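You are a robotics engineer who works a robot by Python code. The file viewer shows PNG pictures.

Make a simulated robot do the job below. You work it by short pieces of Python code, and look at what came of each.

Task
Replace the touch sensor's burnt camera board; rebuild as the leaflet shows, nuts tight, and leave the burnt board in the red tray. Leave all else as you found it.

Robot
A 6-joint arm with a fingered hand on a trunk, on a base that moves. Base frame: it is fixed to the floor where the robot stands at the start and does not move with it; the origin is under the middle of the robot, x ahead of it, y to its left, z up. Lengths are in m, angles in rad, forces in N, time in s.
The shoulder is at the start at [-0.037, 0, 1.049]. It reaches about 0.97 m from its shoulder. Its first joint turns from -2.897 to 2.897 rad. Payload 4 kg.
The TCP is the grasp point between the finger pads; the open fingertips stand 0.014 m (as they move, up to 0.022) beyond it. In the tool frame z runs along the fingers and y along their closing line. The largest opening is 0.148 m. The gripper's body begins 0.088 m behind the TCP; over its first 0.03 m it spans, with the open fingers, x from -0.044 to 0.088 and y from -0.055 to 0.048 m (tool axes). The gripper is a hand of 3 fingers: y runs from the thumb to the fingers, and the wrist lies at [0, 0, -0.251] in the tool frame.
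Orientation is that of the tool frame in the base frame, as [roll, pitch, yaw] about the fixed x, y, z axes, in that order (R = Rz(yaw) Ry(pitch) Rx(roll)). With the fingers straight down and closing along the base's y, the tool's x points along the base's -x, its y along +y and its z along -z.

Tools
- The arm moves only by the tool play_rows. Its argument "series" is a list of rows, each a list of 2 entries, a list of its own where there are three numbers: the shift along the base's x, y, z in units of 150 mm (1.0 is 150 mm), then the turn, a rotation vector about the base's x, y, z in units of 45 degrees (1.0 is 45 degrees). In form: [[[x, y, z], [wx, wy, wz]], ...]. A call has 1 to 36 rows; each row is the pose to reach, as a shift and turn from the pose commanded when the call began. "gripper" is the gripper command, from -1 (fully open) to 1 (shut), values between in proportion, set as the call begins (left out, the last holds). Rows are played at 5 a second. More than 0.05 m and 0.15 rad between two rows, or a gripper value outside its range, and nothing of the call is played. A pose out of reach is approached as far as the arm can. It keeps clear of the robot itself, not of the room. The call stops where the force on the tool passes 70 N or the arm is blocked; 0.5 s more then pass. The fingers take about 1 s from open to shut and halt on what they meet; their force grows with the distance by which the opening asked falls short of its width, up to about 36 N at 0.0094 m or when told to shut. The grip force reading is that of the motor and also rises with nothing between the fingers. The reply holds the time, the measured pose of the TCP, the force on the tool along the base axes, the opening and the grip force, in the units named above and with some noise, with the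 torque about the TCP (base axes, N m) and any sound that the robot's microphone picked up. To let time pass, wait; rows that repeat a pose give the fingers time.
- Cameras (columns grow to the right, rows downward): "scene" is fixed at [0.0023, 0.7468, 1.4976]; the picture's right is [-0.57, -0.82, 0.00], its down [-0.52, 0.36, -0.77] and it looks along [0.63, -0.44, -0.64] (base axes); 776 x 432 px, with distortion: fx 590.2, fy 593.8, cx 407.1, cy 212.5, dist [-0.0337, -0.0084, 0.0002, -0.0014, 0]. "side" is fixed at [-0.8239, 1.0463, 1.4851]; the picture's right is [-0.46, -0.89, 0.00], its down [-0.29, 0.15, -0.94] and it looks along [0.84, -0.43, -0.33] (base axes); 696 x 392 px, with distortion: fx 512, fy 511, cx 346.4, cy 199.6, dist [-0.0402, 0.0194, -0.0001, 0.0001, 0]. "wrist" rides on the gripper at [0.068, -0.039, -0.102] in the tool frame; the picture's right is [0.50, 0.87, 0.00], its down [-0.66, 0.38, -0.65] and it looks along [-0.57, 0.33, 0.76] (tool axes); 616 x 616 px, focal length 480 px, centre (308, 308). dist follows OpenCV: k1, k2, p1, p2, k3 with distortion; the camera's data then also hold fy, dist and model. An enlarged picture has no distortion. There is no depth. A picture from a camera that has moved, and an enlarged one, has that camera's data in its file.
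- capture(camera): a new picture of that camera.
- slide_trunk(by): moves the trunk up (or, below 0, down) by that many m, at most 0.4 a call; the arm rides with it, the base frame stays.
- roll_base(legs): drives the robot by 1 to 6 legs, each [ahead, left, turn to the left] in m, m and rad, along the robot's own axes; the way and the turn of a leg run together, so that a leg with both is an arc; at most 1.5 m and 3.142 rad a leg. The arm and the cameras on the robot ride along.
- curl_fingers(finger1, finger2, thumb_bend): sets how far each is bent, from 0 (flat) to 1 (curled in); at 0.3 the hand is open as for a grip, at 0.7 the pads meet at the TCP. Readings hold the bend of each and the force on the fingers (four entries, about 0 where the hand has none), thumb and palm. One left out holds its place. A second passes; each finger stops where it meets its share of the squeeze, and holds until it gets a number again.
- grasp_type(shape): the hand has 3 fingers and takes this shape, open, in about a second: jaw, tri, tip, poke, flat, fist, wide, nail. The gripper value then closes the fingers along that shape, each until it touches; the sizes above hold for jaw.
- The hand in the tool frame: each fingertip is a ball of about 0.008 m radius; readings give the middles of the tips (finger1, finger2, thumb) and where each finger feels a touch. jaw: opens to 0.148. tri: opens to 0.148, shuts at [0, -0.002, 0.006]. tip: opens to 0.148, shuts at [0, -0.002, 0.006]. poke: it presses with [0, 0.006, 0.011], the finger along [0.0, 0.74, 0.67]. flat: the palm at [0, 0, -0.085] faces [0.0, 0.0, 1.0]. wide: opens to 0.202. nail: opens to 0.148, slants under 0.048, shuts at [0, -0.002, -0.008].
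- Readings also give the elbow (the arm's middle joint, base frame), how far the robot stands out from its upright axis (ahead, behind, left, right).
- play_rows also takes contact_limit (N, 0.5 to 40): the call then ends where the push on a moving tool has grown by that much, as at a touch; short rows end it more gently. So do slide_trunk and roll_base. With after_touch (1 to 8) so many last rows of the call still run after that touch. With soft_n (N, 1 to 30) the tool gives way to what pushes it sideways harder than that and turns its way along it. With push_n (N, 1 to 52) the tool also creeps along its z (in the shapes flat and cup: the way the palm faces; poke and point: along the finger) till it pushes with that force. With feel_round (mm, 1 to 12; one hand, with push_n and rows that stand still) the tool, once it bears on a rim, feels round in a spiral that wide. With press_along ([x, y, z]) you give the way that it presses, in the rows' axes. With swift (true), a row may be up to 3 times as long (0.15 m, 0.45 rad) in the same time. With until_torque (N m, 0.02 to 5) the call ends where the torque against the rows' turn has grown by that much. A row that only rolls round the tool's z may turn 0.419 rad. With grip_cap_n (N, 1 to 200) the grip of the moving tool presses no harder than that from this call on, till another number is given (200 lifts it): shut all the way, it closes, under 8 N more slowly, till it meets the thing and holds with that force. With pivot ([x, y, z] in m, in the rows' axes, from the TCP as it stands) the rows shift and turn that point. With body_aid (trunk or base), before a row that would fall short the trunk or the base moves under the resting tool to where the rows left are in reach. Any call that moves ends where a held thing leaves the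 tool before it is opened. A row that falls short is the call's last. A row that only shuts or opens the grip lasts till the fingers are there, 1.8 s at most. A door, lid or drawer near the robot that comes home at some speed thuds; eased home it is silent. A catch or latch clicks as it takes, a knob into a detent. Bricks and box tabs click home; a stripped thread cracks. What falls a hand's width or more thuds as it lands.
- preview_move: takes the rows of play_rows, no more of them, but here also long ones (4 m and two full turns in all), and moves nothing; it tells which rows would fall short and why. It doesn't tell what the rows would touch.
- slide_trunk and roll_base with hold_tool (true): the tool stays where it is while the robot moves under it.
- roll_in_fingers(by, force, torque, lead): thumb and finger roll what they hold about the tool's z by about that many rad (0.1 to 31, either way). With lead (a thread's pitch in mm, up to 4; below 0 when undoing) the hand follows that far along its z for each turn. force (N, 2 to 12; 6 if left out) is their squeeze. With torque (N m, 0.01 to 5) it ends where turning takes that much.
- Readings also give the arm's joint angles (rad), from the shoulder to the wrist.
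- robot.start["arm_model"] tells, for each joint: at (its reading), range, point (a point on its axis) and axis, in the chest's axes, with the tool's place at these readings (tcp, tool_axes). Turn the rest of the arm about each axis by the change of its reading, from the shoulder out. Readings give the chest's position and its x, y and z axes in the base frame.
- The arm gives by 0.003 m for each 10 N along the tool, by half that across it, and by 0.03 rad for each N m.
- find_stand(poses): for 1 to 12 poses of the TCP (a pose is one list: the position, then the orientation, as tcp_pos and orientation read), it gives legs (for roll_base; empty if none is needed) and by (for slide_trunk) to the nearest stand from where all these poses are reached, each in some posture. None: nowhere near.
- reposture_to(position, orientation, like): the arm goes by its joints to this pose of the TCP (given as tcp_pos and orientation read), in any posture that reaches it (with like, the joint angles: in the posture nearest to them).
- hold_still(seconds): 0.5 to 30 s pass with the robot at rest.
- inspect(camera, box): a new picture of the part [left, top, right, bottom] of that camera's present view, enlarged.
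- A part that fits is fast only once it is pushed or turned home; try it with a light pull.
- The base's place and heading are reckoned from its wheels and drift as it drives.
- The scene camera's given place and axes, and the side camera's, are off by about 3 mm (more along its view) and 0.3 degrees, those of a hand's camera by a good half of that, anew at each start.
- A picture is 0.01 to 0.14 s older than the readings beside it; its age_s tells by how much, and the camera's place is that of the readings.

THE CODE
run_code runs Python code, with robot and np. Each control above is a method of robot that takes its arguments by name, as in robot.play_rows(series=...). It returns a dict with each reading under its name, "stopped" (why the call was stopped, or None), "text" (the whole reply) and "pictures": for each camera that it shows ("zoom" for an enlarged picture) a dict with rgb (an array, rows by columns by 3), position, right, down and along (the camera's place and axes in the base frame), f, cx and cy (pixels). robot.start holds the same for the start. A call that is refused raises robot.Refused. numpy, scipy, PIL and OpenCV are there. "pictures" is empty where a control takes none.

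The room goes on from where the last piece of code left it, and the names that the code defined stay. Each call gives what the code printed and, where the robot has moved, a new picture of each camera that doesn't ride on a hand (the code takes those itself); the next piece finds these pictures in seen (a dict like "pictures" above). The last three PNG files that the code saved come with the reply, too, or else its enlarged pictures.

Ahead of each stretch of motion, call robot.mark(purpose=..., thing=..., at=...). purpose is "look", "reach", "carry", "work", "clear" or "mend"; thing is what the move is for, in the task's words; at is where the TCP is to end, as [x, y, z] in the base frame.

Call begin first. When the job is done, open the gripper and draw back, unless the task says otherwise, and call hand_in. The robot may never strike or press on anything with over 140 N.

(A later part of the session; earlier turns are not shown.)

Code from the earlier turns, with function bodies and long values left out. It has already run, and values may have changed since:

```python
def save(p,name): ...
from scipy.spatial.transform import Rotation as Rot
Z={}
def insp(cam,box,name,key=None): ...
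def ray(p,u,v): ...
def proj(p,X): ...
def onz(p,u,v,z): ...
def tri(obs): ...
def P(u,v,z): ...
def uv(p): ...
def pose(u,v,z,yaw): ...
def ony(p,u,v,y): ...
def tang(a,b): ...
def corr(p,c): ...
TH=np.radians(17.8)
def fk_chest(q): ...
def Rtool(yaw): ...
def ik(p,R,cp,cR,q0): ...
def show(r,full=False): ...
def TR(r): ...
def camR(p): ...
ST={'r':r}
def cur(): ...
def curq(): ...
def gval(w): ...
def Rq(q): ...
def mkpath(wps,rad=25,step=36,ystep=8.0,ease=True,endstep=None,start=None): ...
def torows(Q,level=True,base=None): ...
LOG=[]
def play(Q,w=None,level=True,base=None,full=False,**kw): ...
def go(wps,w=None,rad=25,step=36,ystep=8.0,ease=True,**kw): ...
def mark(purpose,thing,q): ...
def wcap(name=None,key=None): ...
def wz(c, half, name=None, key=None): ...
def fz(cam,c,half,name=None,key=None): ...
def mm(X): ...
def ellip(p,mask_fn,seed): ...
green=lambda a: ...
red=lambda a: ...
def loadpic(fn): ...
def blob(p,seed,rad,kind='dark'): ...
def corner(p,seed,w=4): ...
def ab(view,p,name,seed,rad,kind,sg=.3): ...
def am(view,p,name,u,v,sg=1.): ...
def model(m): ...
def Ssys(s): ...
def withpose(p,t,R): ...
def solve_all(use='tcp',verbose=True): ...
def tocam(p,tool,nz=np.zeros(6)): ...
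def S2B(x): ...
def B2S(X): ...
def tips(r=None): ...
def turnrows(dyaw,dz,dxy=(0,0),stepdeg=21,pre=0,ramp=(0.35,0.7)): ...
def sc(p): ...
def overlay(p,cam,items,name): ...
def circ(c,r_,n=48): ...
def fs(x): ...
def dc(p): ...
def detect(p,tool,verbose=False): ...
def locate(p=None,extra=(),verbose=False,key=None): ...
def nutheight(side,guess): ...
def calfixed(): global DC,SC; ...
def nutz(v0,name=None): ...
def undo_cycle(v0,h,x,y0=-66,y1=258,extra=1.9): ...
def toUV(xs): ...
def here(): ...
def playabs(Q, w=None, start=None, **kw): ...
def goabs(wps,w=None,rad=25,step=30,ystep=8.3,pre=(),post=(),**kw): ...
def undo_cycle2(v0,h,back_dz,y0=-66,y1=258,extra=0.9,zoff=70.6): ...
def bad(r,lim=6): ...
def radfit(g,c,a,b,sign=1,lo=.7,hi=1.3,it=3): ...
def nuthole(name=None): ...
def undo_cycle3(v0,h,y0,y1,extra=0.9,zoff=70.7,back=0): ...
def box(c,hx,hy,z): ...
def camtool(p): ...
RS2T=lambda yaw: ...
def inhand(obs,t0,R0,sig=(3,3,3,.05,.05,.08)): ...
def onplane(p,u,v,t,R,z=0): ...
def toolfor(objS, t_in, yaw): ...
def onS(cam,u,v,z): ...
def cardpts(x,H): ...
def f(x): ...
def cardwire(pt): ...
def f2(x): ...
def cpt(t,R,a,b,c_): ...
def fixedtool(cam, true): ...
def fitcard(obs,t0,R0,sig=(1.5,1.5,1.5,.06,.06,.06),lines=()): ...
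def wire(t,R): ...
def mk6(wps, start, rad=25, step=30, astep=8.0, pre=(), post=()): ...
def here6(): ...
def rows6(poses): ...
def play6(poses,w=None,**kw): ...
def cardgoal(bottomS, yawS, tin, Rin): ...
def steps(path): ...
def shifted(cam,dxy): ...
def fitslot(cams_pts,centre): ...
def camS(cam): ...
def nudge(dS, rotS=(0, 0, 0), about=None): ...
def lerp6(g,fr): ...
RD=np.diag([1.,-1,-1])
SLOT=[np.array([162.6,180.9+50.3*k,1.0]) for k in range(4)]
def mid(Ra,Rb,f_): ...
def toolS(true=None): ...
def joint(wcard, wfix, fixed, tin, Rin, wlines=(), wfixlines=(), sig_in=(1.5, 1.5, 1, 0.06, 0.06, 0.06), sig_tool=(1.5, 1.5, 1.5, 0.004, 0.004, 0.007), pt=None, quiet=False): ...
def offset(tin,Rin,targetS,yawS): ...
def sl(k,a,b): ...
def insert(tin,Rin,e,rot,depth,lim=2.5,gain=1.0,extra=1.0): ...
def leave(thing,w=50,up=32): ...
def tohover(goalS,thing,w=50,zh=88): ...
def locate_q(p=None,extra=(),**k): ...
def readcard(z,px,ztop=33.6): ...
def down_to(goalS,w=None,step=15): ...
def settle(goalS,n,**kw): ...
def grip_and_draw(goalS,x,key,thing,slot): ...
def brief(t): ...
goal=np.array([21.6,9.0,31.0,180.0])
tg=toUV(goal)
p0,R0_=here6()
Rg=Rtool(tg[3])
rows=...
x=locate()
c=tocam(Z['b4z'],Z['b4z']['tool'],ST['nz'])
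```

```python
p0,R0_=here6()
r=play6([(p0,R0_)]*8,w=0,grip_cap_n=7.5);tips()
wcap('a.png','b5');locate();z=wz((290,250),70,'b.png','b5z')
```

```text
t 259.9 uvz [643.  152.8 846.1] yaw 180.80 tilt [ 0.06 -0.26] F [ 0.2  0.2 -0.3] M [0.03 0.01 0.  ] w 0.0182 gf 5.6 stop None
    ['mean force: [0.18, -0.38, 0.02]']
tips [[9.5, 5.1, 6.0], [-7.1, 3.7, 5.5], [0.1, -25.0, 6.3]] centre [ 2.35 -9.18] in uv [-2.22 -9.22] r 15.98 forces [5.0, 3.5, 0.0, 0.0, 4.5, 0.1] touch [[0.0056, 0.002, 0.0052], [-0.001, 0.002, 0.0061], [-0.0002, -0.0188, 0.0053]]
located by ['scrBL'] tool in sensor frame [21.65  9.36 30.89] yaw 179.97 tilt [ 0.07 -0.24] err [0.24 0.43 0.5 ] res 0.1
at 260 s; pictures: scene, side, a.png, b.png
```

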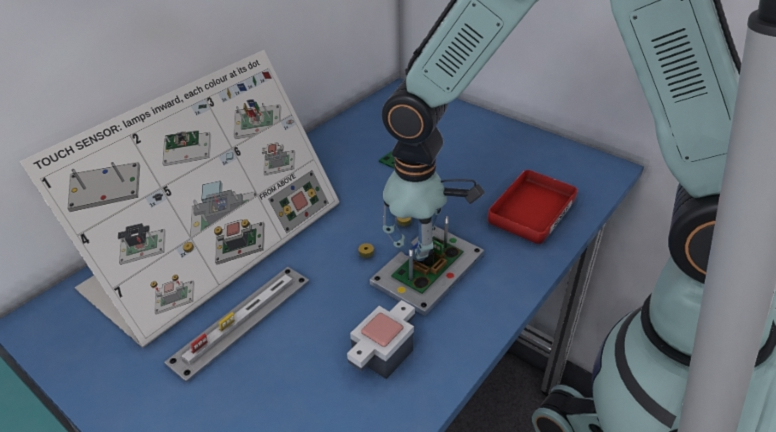

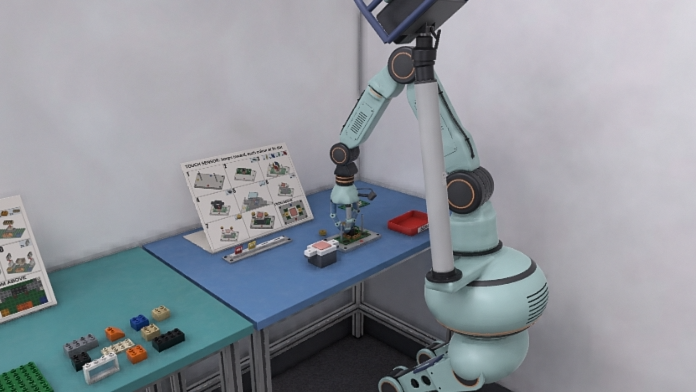

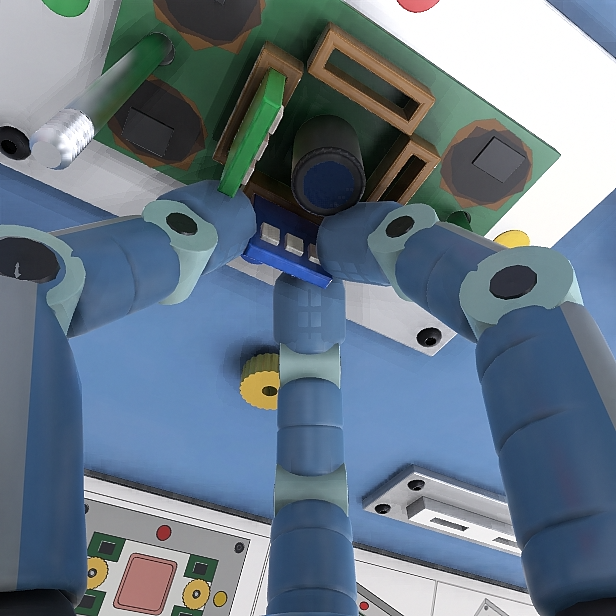

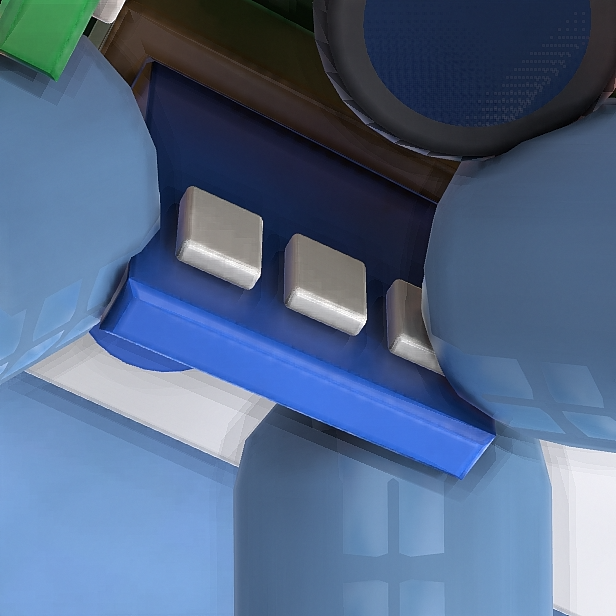

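```python
mark('carry','blue lamp board: to the rack',toUV(np.r_[SLOT[1]+[0,0,31],0]))
p0,R0_=here6();r=play6([(p0+[0,0,dz],R0_) for dz in (0.7,2.5,5,8,12,17)]);tips()
wcap('a.png','b6');locate();wz((290,250),70,'b.png','b6z')
fz('side',(640,150,850),30,'c.png','b6d')
```

```text
t 261.6 uvz [642.4 151.8 864.3] yaw 180.80 tilt [ 0.06 -0.26] F [ 0.4 -0.3 -0.1] M [-0.01 -0.01  0.01] w 0.0186 gf 6.5 stop None
tips [[10.5, 4.6, 6.0], [-7.1, 3.7, 5.5], [0.1, -24.4, 4.6]] centre [ 2.36 -8.85] in uv [-2.24 -8.88] r 15.72 forces [5.7, 4.1, 0.1, 0.0, 5.2, 0.0] touch [[0.0054, 0.0033, 0.0065], [-0.0009, 0.0042, 0.0073], [0.0, -0.0192, 0.0046]]
located by ['yellow', 'scrBR'] tool in sensor frame [21.58  8.81 48.35] yaw 180.22 tilt [ 0.08 -0.25] err [ 0.8   0.83 -0.24] res 0.1
at 262 s; pictures: scene, side, a.png, b.png, c.png
```

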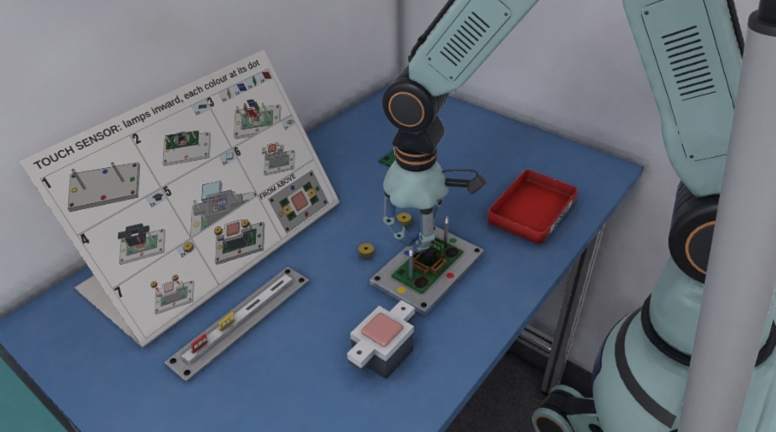

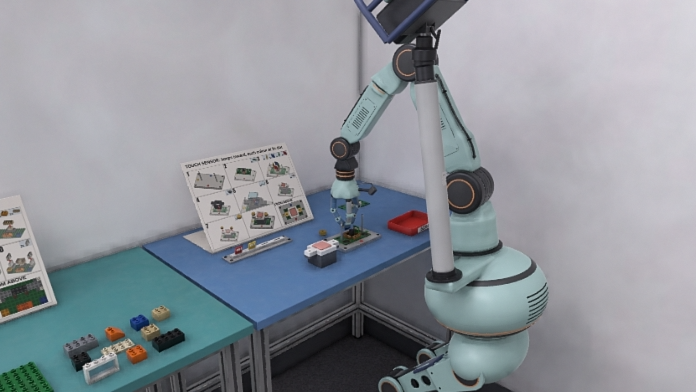

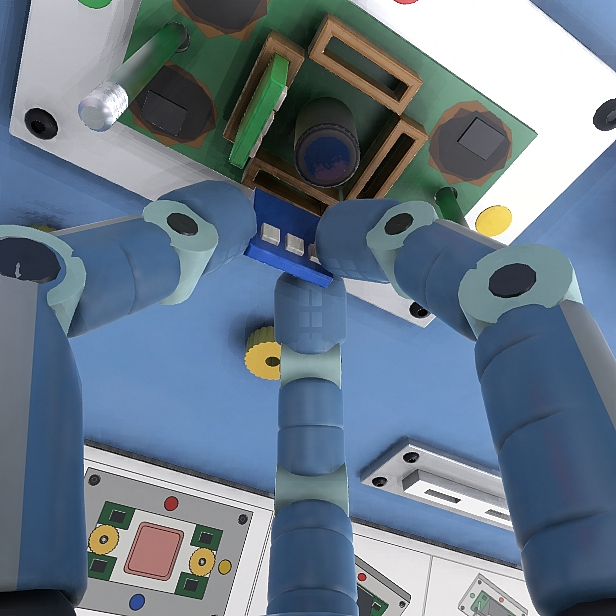

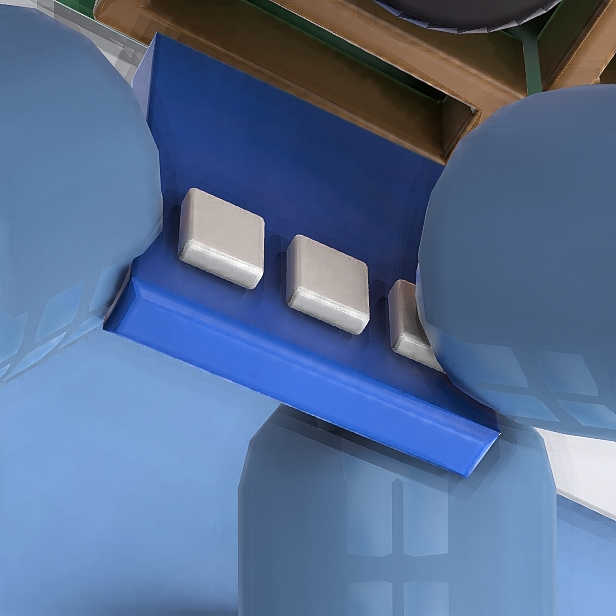

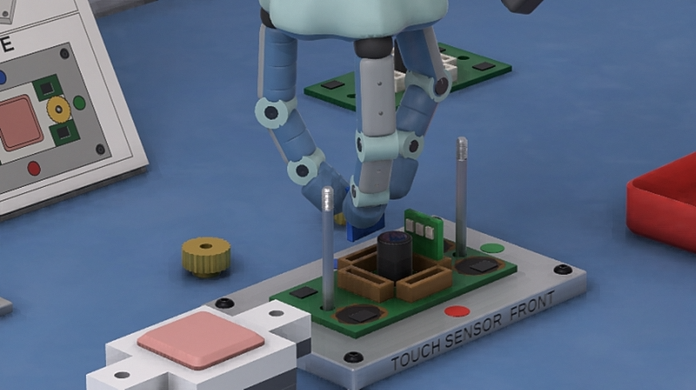

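```python
cw=camtool(Z['b6z'])
tB,RB=fitcard([(cw,(-1,1,0),104,329,1.5),(cw,(-1,-1,0),467,477,1.5),(cw,(1,-1,0),500,432,1.5),(cw,(1,1,0),132,276,1.5),(cw,(1,1,1),157,32,1.5)],np.array([0.9,-6.5,-3.0]),RD,lines=[(cw,(1,1,1),(1,-1,1),440,162,1.5)])
g=cardgoal(SLOT[1]+[1.5,0,6],180,tB,RB);print(g[0],np.degrees(Rot.from_matrix(g[1]@Rtool(180.8).T).as_rotvec()))
p0,R0_=here6()
path=mk6([(p0+[6,0,42],R0_),(np.r_[p0[:2]+[50,40],915],mid(R0_,g[1],.3)),(g[0]+[-10,-15,35],g[1]),g],(p0,R0_),rad=25,step=30,astep=7.3)
print(len(path),np.array([p_[0] for p_ in path]).round(0))
```

```text
card top centre [ 0.47 -7.29 -3.53] moved [-0.43 -0.79 -0.53] turned deg [ 2.  -0.3 -1.4] sd [0.22 0.11 0.34] [0.2 0.2 0.3] 
 res [-0.4  0.1 -0.2  0.2  0.2 -0.8  0.2  0.3  0.3 -0.3 -0.4]
[783.0407 384.4159 848.1248] [ 1.7787  0.8635 -1.3777]
13 [[645. 153. 877.]
 [652. 156. 901.]
 [672. 174. 911.]
 [692. 195. 913.]
 [705. 220. 910.]
 [717. 245. 905.]
 [729. 271. 901.]
 [740. 297. 896.]
 [752. 323. 892.]
 [764. 349. 887.]
 [775. 371. 875.]
 [780. 381. 857.]
 [783. 384. 848.]]
at 262 s; pictures: none, as the robot has not moved
```

```python
r=play6(path);tips()
wcap('a.png','b7');wz((295,235),70,'b.png','b7z')
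fz('side',(783,380,835),18,'c.png','b7d')
```

```text
t 264.8 uvz [784.3 383.2 845.1] yaw 179.02 tilt [-0.13  2.16] F [-0.1 -0.7 -0.1] M [-0.   -0.01  0.01] w 0.0195 gf 7.2 stop None
tips [[9.5, 6.1, 6.4], [-7.1, 3.7, 5.5], [-0.8, -24.6, 4.8]] centre [ 3.19 -8.86] in uv [-3.34 -8.8 ] r 16.24 forces [7.1, 5.8, 0.0, 0.1, 5.5, 0.0] touch [[0.004, 0.0036, 0.0059], [-0.0002, 0.0041, 0.0063], [0.0003, -0.0175, 0.0049]]
at 265 s; pictures: scene, side, a.png, b.png, c.png
```

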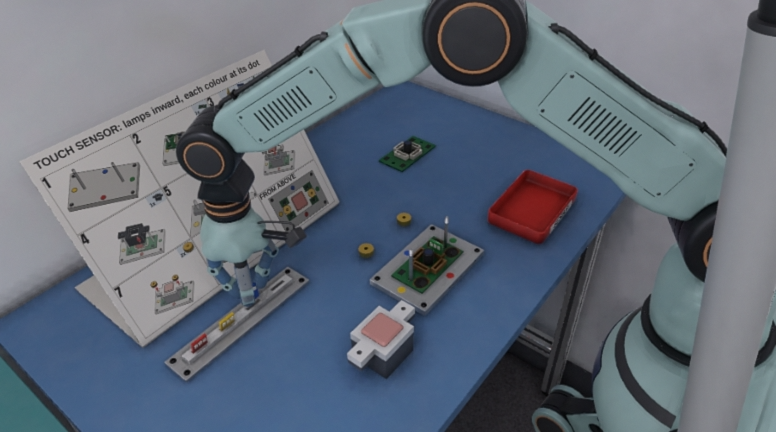

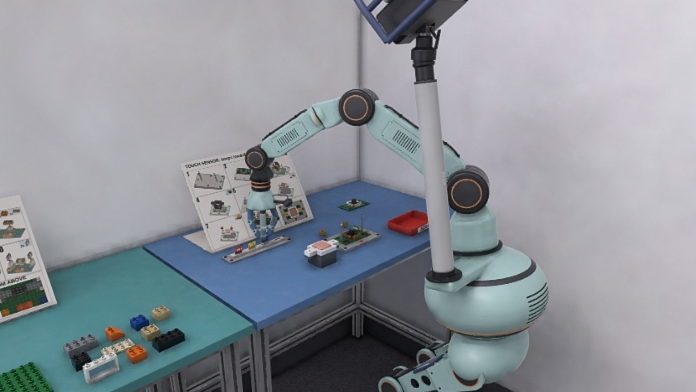

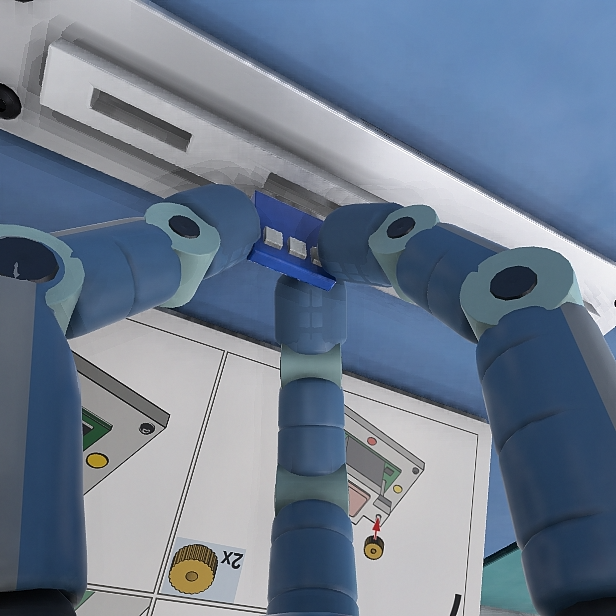

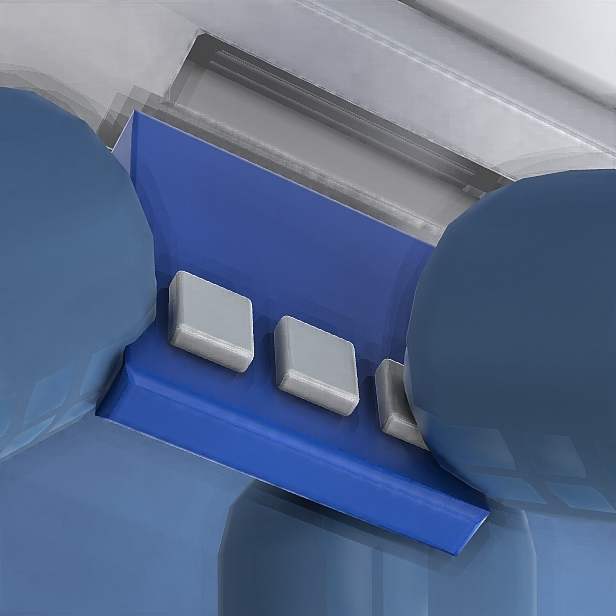

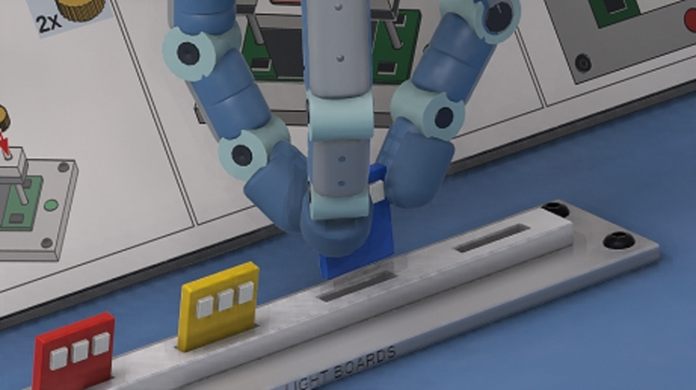

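```python
zz=Z['b7z'];pf=Z['b7']
tB,RB=joint([(zz,(-1,1,0),96,415,1.5),(zz,(-1,-1,0),456,555,1.5),(zz,(1,-1,0),490,512,1.5),(zz,(1,1,0),125,363,1.5),(zz,(1,1,1),134,110,1.5)],
 [(zz,sl(1,-1,-1),200,31,2),(pf,sl(0,-1,-1),94,88,1),(pf,sl(0,-1,1),192,135,1),(pf,sl(0,1,1),186,152,1),(pf,sl(0,1,-1),90,108,1)],
 [(camS(dc(Z['b7d'])),[(sl(1,-1,1),326,302),(sl(1,-1,-1),397,277),(sl(1,1,1),317,296),(sl(0,-1,1),463,253),(sl(0,-1,-1),529,230),(sl(0,1,-1),520,224),(sl(0,1,1),454,247)],[((1,-1,1),329,279),((1,1,1),394,254)],1.2)],
 tB,RB,wlines=[(zz,(1,1,1),(1,-1,1),436,246,1.5)],wfixlines=[(zz,sl(1,-1,-1),sl(1,-1,1),515,181,2)])
e,rot=offset(tB,RB,SLOT[1],180)
```

```text
tool err [ 1.11 -3.28  0.21] [-0.06 -0.01 -0.03] in-hand change [-0.51  1.16 -0.23] [ 1.9 -0.2  0.4] foot sd [0.2  0.16 0.32] 
 res [-0.1  0.2 -0.4  0.4 -0.3 -1.5  0.4  0.2  0.5  0.1 -0.1  1.1  0.5  0.2 -0.1 -1.  -1.  -1.9 -0.1 -0.6  0.2 -0.1 -0.2  0.3  0.4  0.3  0.7 -0.1 -1.9  0.6  0.1
  0.4  2.1 -0.9 -0.3 -0.4 -2.3  0.8 -0.  -0.3  0.4 -0.4]
foot rel. target [ 3.82 -3.68  4.98] turned [-1.84 -0.19 -0.61]
at 265 s; pictures: none, as the robot has not moved
```

```python
def approach(tin,Rin,e,rot,hgt=2.0,gain=.9):
    bot=toolS()[1]@cpt(tin,Rin,0,0,1)
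    g=nudge((-e[0]*gain,-e[1]*gain,hgt-e[2]),-rot,bot)
    return play6(lerp6(g,(.4,.8,1)))
approach(tB,RB,e,rot)
wcap('a.png','b8');wz((295,235),70,'b.png','b8z')
fz('side',(783,380,835),18,'c.png','b8d')
```

```text
t 265.7 uvz [779.9 386.7 844.9] yaw 179.71 tilt [-0.44  4.04] F [-0.6 -0.1  0.9] M [-0.01  0.   -0.02] w 0.0195 gf 7.4 stop None
at 266 s; pictures: scene, side, a.png, b.png, c.png
```

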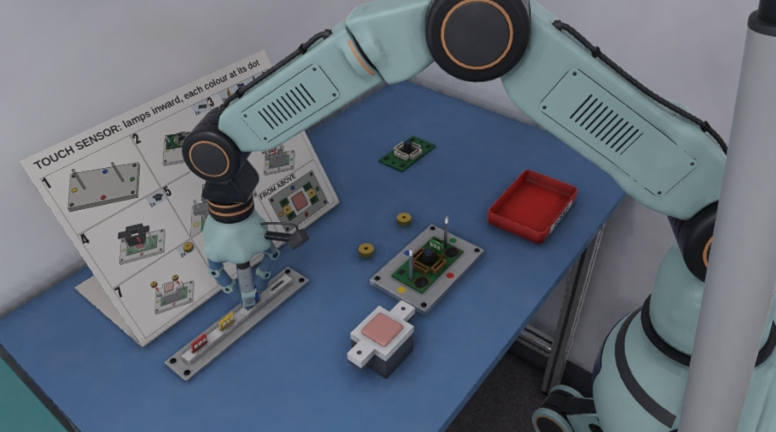

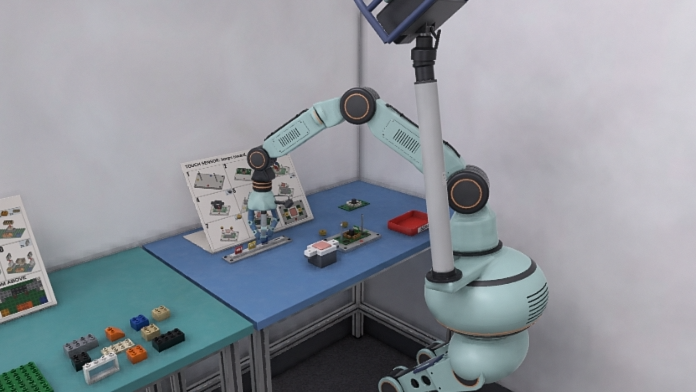

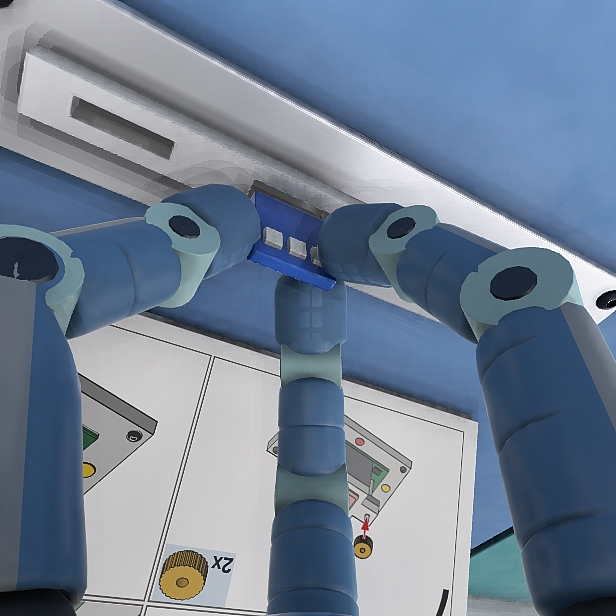

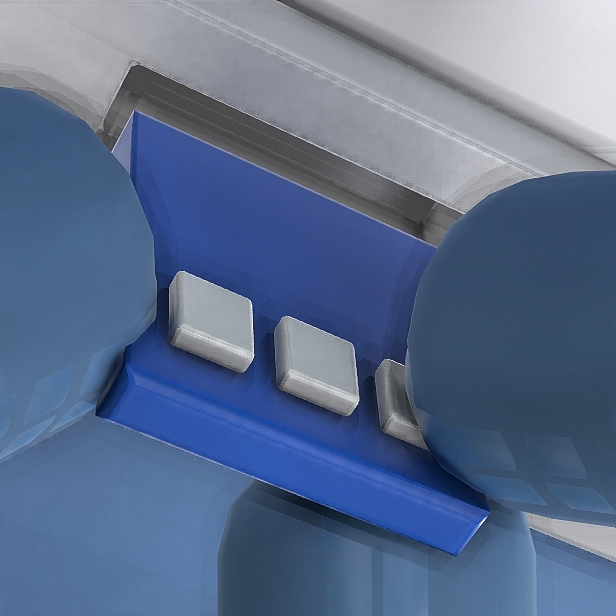

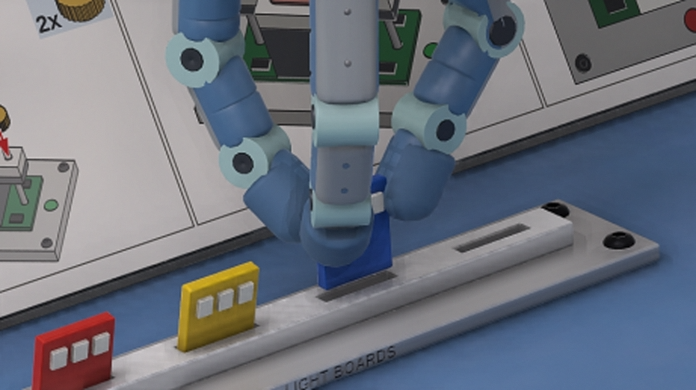

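```python
zz=Z['b8z'];pf=Z['b8']
tB,RB=joint([(zz,(-1,1,0),96,415,1.5),(zz,(-1,-1,0),456,555,1.5),(zz,(1,-1,0),490,512,1.5),(zz,(1,1,0),125,363,1.5),(zz,(1,1,1),134,110,1.5)],
 [(zz,sl(1,-1,-1),134,62,2),(zz,sl(1,-1,1),437,202,3),(pf,sl(0,-1,-1),74,96,1),(pf,sl(0,-1,1),175,143,1),(pf,sl(0,1,1),169,160,1),(pf,sl(0,1,-1),70,116,1)],
 [(camS(dc(Z['b8d'])),[(sl(1,-1,1),326,302),(sl(1,-1,-1),399,277),(sl(1,1,1),317,296),(sl(0,-1,1),463,253),(sl(0,-1,-1),529,230),(sl(0,1,-1),520,224),(sl(0,1,1),454,247)],[((1,-1,1),326,291),((1,1,1),391,267)],1.2)],
 tB,RB,wlines=[(zz,(1,1,1),(1,-1,1),436,246,1.5)])
e,rot=offset(tB,RB,SLOT[1],180)
if np.abs(e[:2]).max()<1.5:
    r=insert(tB,RB,e,rot*0,7.3,lim=2.5,gain=.7,extra=.5);tips()
    wcap('a.png','b9');wz((295,235),70,'b.png','b9z');fz('side',(783,380,835),18,'c.png','b9d');print(toolS(cur())[0])
```

```text
tool err [ 0.91 -1.85  1.1 ] [-0.02 -0.01 -0.12] in-hand change [-0.2   0.09  0.31] [-0.   0.1 -0. ] foot sd [0.24 0.16 0.34] 
 res [ 0.3  0.2 -0.7  0.1 -0.8 -1.8  0.6  0.3  0.9  0.4 -0.   0.1 -0.1 10.8  4.3 -0.2 -0.1 -1.1 -1.4 -1.8 -0.5 -0.7  0.4 -0.2  0.3  0.6  0.5 -0.8 -0.  -1.7  0.7
  0.3  0.5  2.3 -0.8 -0.1 -0.3 -2.1  0.9  0.3 -1.2  0.7 -0.5]
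foot rel. target [ 0.75 -0.22  3.21] turned [ 0.09  0.08 -0.14]
t 268.1 uvz [780.2 386.8 835.6] yaw 179.71 tilt [-0.44  4.04] F [-0.3  0.3  1. ] M [0.03 0.02 0.02] w 0.0195 gf 7.4 stop stopped in row 8: the force on the tool changed by as much as was asked; the commanded pose now lies on the row's line, as far along as the tool got
    ["stopped in row 8: the force on the tool changed by as much as was asked; the commanded pose now lies on the row's line, as far along as the tool got"]
tips [[9.2, 5.1, 5.9], [-7.1, 3.7, 5.5], [-0.8, -24.6, 4.8]] centre [ 2.21 -9.08] in uv [-2.26 -9.05] r 15.81 forces [7.6, 6.3, 0.0, 0.1, 5.0, 0.1] touch [[0.0042, 0.0034, 0.006], [-0.0009, 0.0044, 0.0065], [-0.0004, -0.0177, 0.0047]]
[161.9193 241.0303  19.8926]
at 268 s; pictures: scene, side, a.png, b.png, c.png
```

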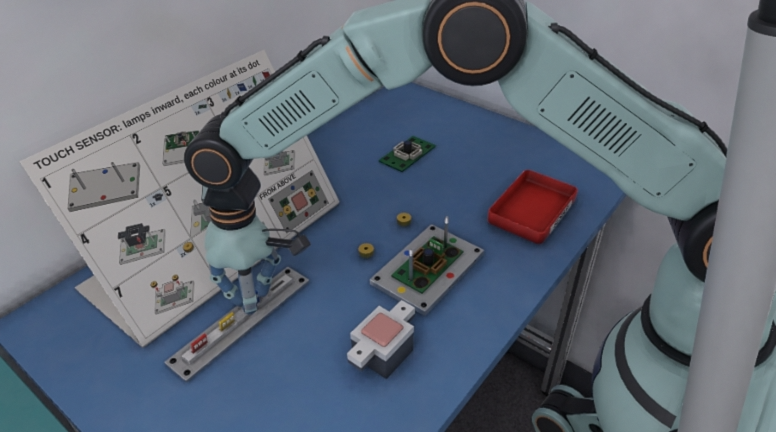

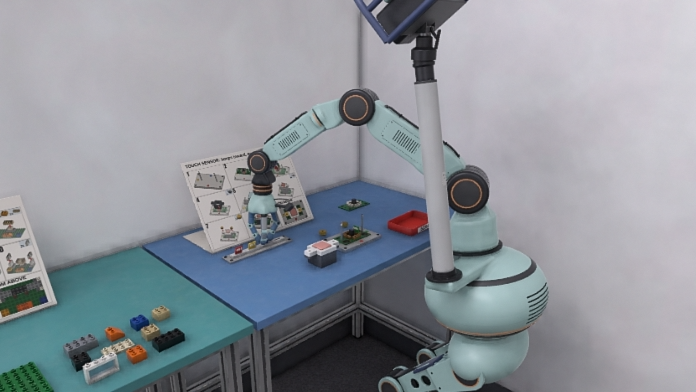

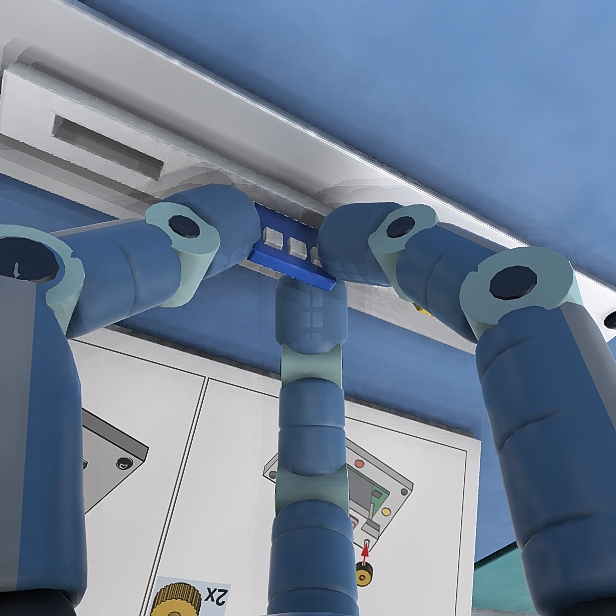

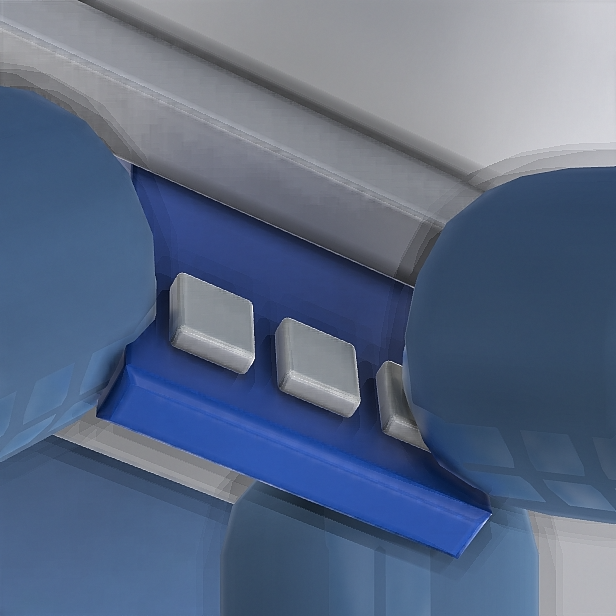

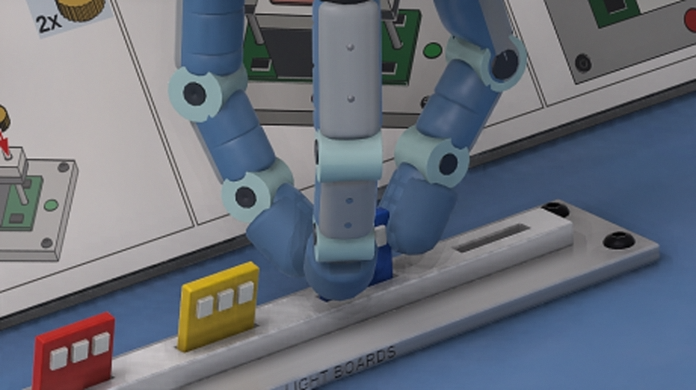

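```python
leave('blue lamp board',w=48)
goalG=np.array([9.0,-21.65,31.0,90.0])
tohover(goalG,'green lamp board',w=48,zh=92)
wcap('a.png','g0');x=locate();z=wz((300,170),70,'b.png','g0z')
fz('side',(783,400,835),22,'c.png','b10d')
```

```text
t 270.6 uvz [778.4 386.9 867.9] yaw 179.71 tilt [-0.32  4.04] F [ 0.1  1.  -0.1] M [-0.02  0.03 -0.01] w 0.0483 gf 0.1 stop None
t 274.0 uvz [630.3 122.1 907.1] yaw 90.89 tilt [-0.02 -0.  ] F [ 0.3 -0.3 -0.2] M [-0.01  0.    0.  ] w 0.0483 gf 0.1 stop None
located by ['blue', 'scrBR'] tool in sensor frame [  8.18 -21.52  91.38] yaw 90.18 tilt [-0.03 -0.01] err [-0.1   0.04 -0.01] res 0.1
at 274 s; pictures: scene, side, a.png, b.png, c.png
```

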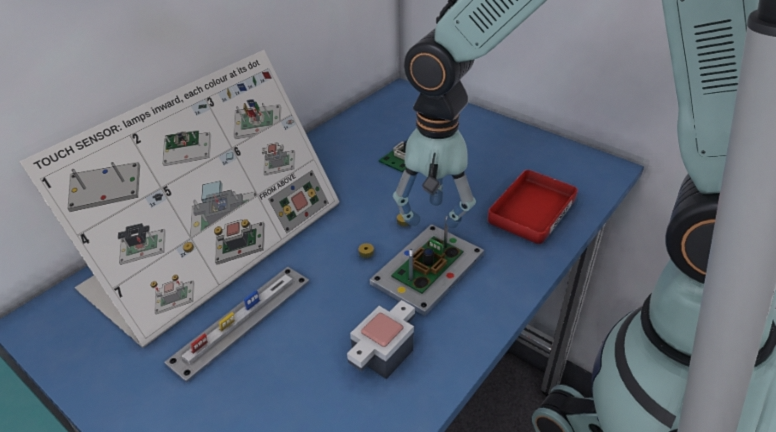

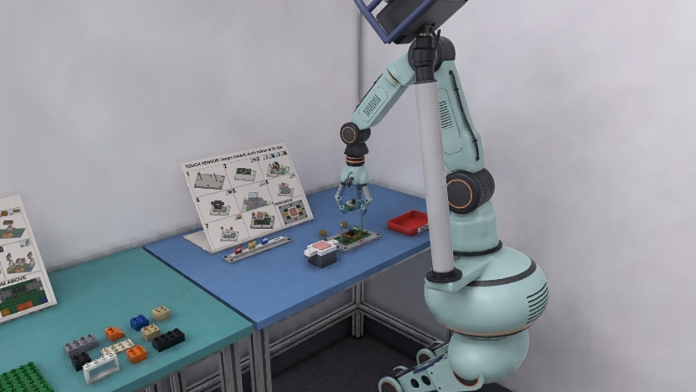

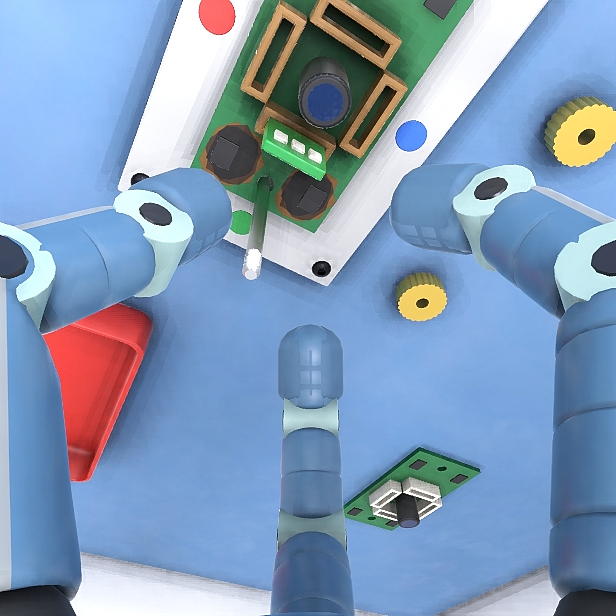

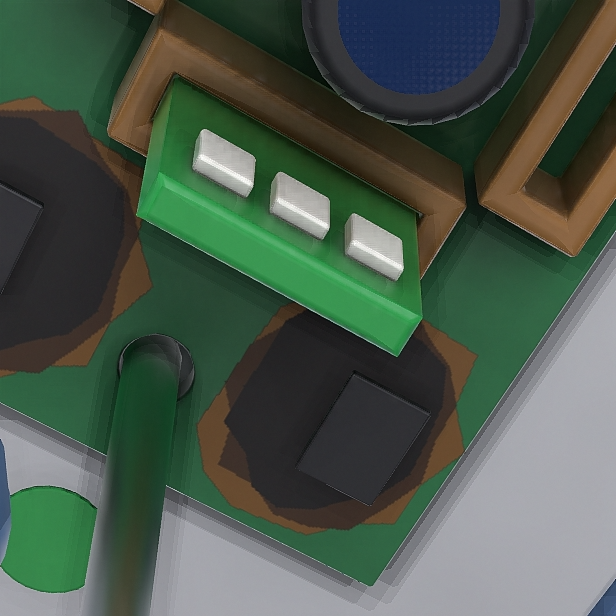

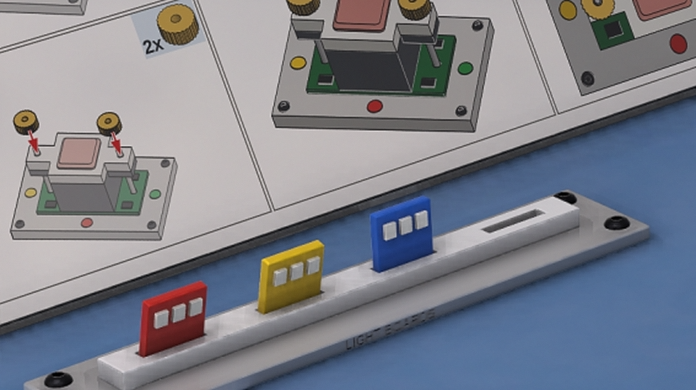

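```python
ST['nz_g0']=ST['nz'].copy()
Y=readcard(Z['g0z'],[(137,215),(398,356),(421,317),(158,174)])
z=wz((412,490),75,'c.png','nb0')
goalG=np.array([Y[:,0].mean()+9.0,Y[:,1].mean()-0.8,31.3,90.0]);print(goalG)
down_to(goalG)
wcap('a.png','g1');x=locate();z=wz((290,250),70,'b.png','g1z')
```

```text
[[-11.8  -22.02  33.6 ]
 [ 12.01 -21.92  33.6 ]
 [ 11.87 -18.08  33.6 ]
 [-11.85 -18.29  33.6 ]] [  0.06 -20.08  33.6 ]
[  9.0593 -20.8802  31.3     90.    ]
t 275.7 uvz [631.4 123.1 846.8] yaw 90.89 tilt [-0.09 -0.  ] F [-0.3 -0.   0.4] M [0.02 0.03 0.03] w 0.0483 gf 0.0 stop None
located by ['red'] tool in sensor frame [ 10.41 -20.08  30.84] yaw 89.95 tilt [-0.07  0.  ] err [ 1.05  0.5  -0.26] res 0.1
at 276 s; pictures: scene, side, c.png, a.png, b.png
```

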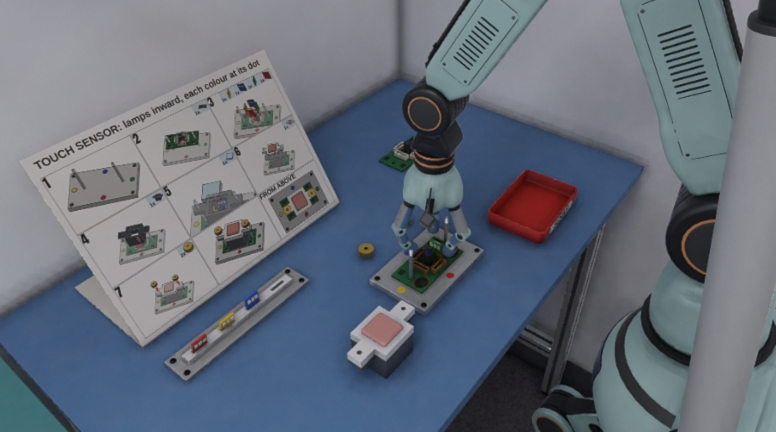

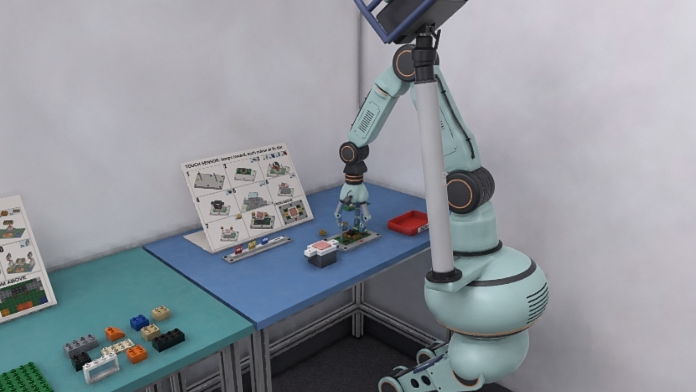

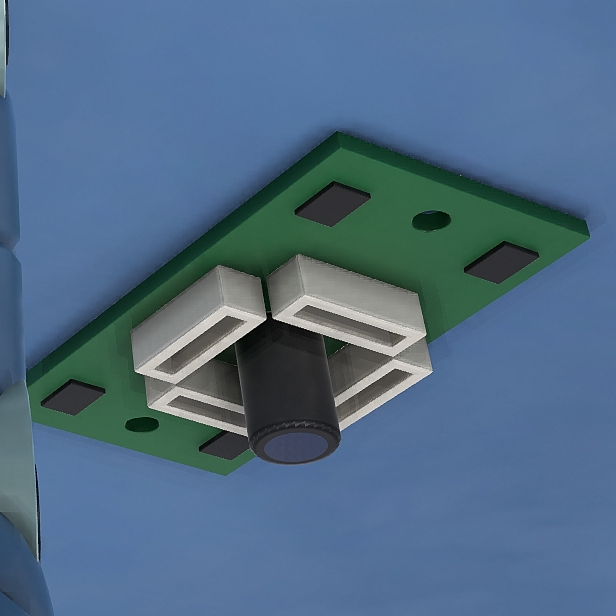

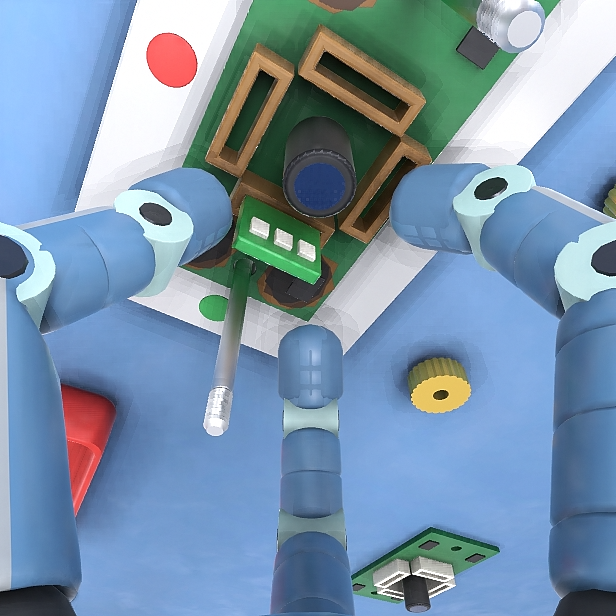

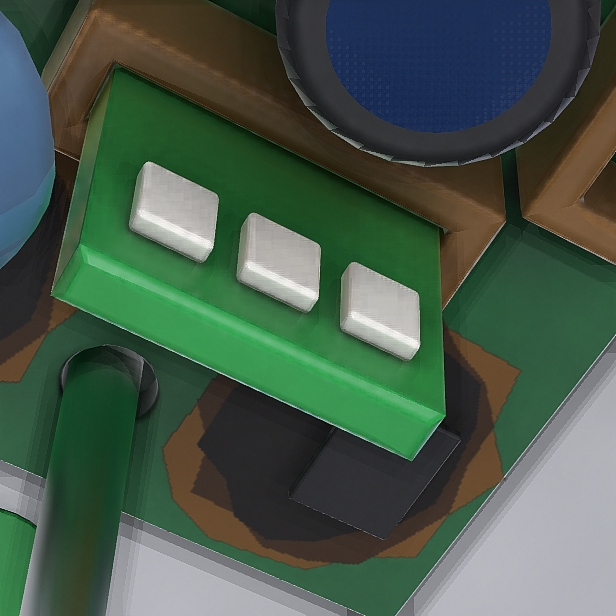

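```python
Y=readcard(Z['g1z'],[(52,294),(412,460),(445,417),(82,241)])
z=wz((425,560),75,None,'nb1');ST['nz_g1']=ST['nz'].copy()
gS=np.array([Y[:,0].mean()+9.0,Y[:,1].mean()-0.8,x[2],90.0]);print(gS,x)
g=gS.copy();g[:3]=x[:3]+(gS[:3]-x[:3])*.8
r=settle(g,8,w=0,grip_cap_n=7.5);tips()
if min(r['finger forces'][i] for i in(0,1,4))<1.5 or bad(r,4): print('CHECK')
else:
    mark('carry','green lamp board: to the rack',toUV(np.r_[SLOT[0]+[0,0,31],0]))
    p0,R0_=here6();r=play6([(p0+[0,0,dz],R0_) for dz in (0.7,2.5,5,8,12,17)]);tips()
wcap('a.png','g2');locate();z=wz((290,250),70,'b.png','g2z')
```

```text
[[-12.   -21.97  33.6 ]
 [ 11.67 -22.07  33.6 ]
 [ 11.74 -18.31  33.6 ]
 [-11.99 -17.92  33.6 ]] [ -0.15 -20.07  33.6 ]
[  8.8525 -20.8675  30.8355  90.    ] [ 10.4136 -20.0763  30.8355  89.9543]
t 277.7 uvz [630.6 122.8 846.3] yaw 90.83 tilt [-0.02 -0.  ] F [ 0.5 -0.5  0.1] M [ 0.    0.01 -0.01] w 0.0205 gf 7.4 stop None
    ['mean force: [-0.13, -0.05, 0.34]']
tips [[7.9, 5.4, 5.9], [-9.2, 5.3, 6.4], [0.0, -27.1, 5.7]] centre [-0.56 -9.75] in uv [-9.74 -0.7 ] r 17.36 forces [1.8, 1.6, 0.0, 0.0, 1.4, 0.1] touch [[0.0029, 0.0024, 0.0054], [-0.0025, 0.0043, 0.0061], [-0.0007, -0.0198, 0.0059]]
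CHECK
located by ['red'] tool in sensor frame [  8.87 -21.16  30.67] yaw 90.05 tilt [-0.02 -0.  ] err [ 0.25 -0.31  0.08] res 0.0
at 278 s; pictures: scene, side, a.png, b.png
```

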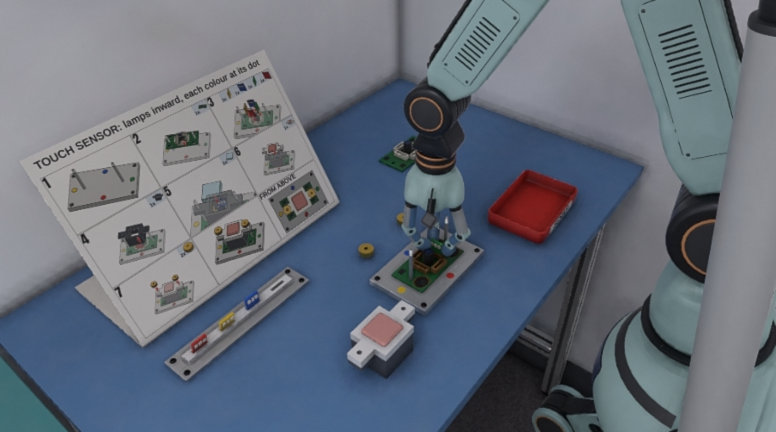

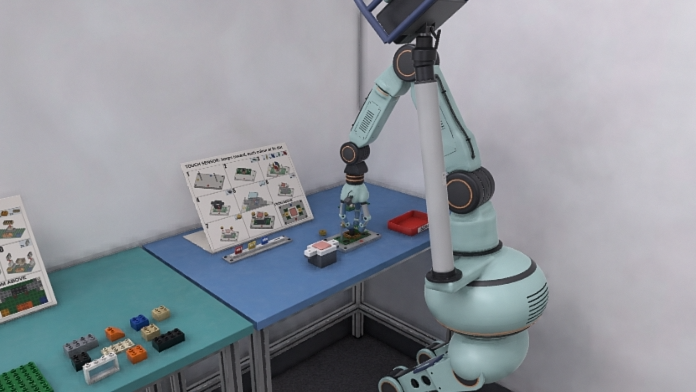

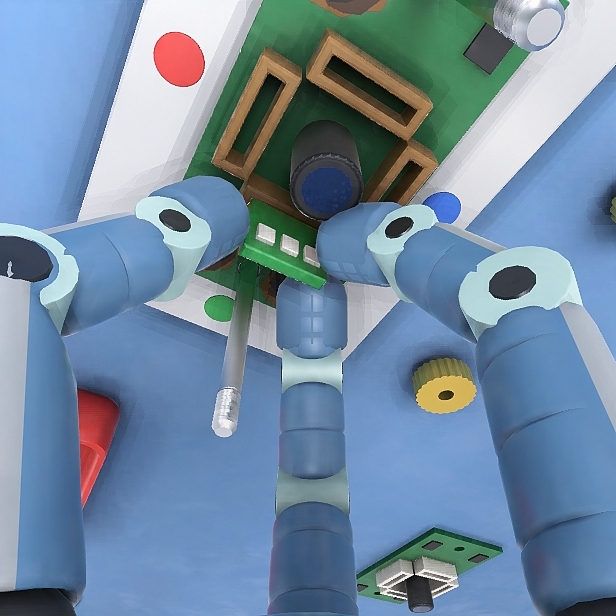

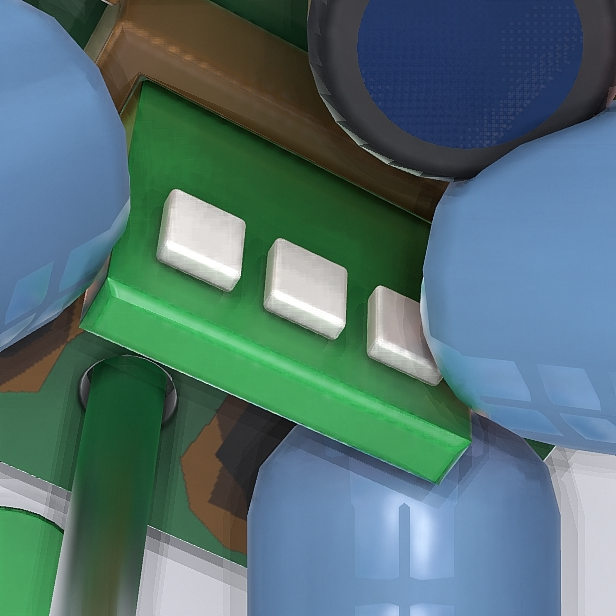

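```python
rr=robot.capture(camera='wrist');print(rr['text'])
```

```text
taken
at 278 s; pictures: none, as the robot has not moved
```

```python
mark('carry','green lamp board: to the rack',toUV(np.r_[SLOT[0]+[0,0,31],0]))
p0,R0_=here6();r=play6([(p0+[0,0,dz],R0_) for dz in (0,0,0.7,2.5)],w=0,grip_cap_n=8);tips()
if min(r['finger forces'][i] for i in(0,1,4))<2.5 or bad(r,5): print('CHECK')
else:
    r=play6([(p0+[0,0,dz],R0_) for dz in (5,8,12,17)]);tips()
wcap('a.png','g3');locate();z=wz((290,250),70,'b.png','g3z')
```

```text
t 278.8 uvz [630.8 122.5 849.5] yaw 90.89 tilt [-0.03  0.11] F [-0.7  0.4  0.5] M [ 0.01 -0.    0.02] w 0.0198 gf 5.8 stop None
tips [[7.3, 3.9, 6.2], [-10.3, 4.2, 5.6], [-0.3, -26.3, 6.1]] centre [-1.74 -9.88] in uv [-9.85 -1.89] r 16.48 forces [5.7, 4.4, 0.0, 0.1, 4.5, 0.0] touch [[0.0023, 0.0025, 0.0062], [-0.0042, 0.0037, 0.0047], [0.0003, -0.0198, 0.006]]
t 279.9 uvz [629.9 122.8 864.2] yaw 90.89 tilt [-0.02 -0.  ] F [-0.4  0.7 -0.5] M [-0.05  0.02 -0.02] w 0.0198 gf 5.6 stop None
tips [[7.3, 3.9, 6.2], [-10.3, 4.2, 5.6], [-0.3, -26.3, 6.1]] centre [-1.74 -9.88] in uv [-9.85 -1.89] r 16.48 forces [5.2, 4.3, 0.0, 0.1, 4.0, 0.0] touch [[0.0016, 0.002, 0.0058], [-0.0039, 0.004, 0.0061], [0.0008, -0.0201, 0.0062]]
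located by ['red', 'blue'] tool in sensor frame [  8.21 -21.14  48.62] yaw 90.19 tilt [-0.02 -0.01] err [ 0.32 -0.32  0.13] res 0.0
at 280 s; pictures: scene, side, a.png, b.png
```

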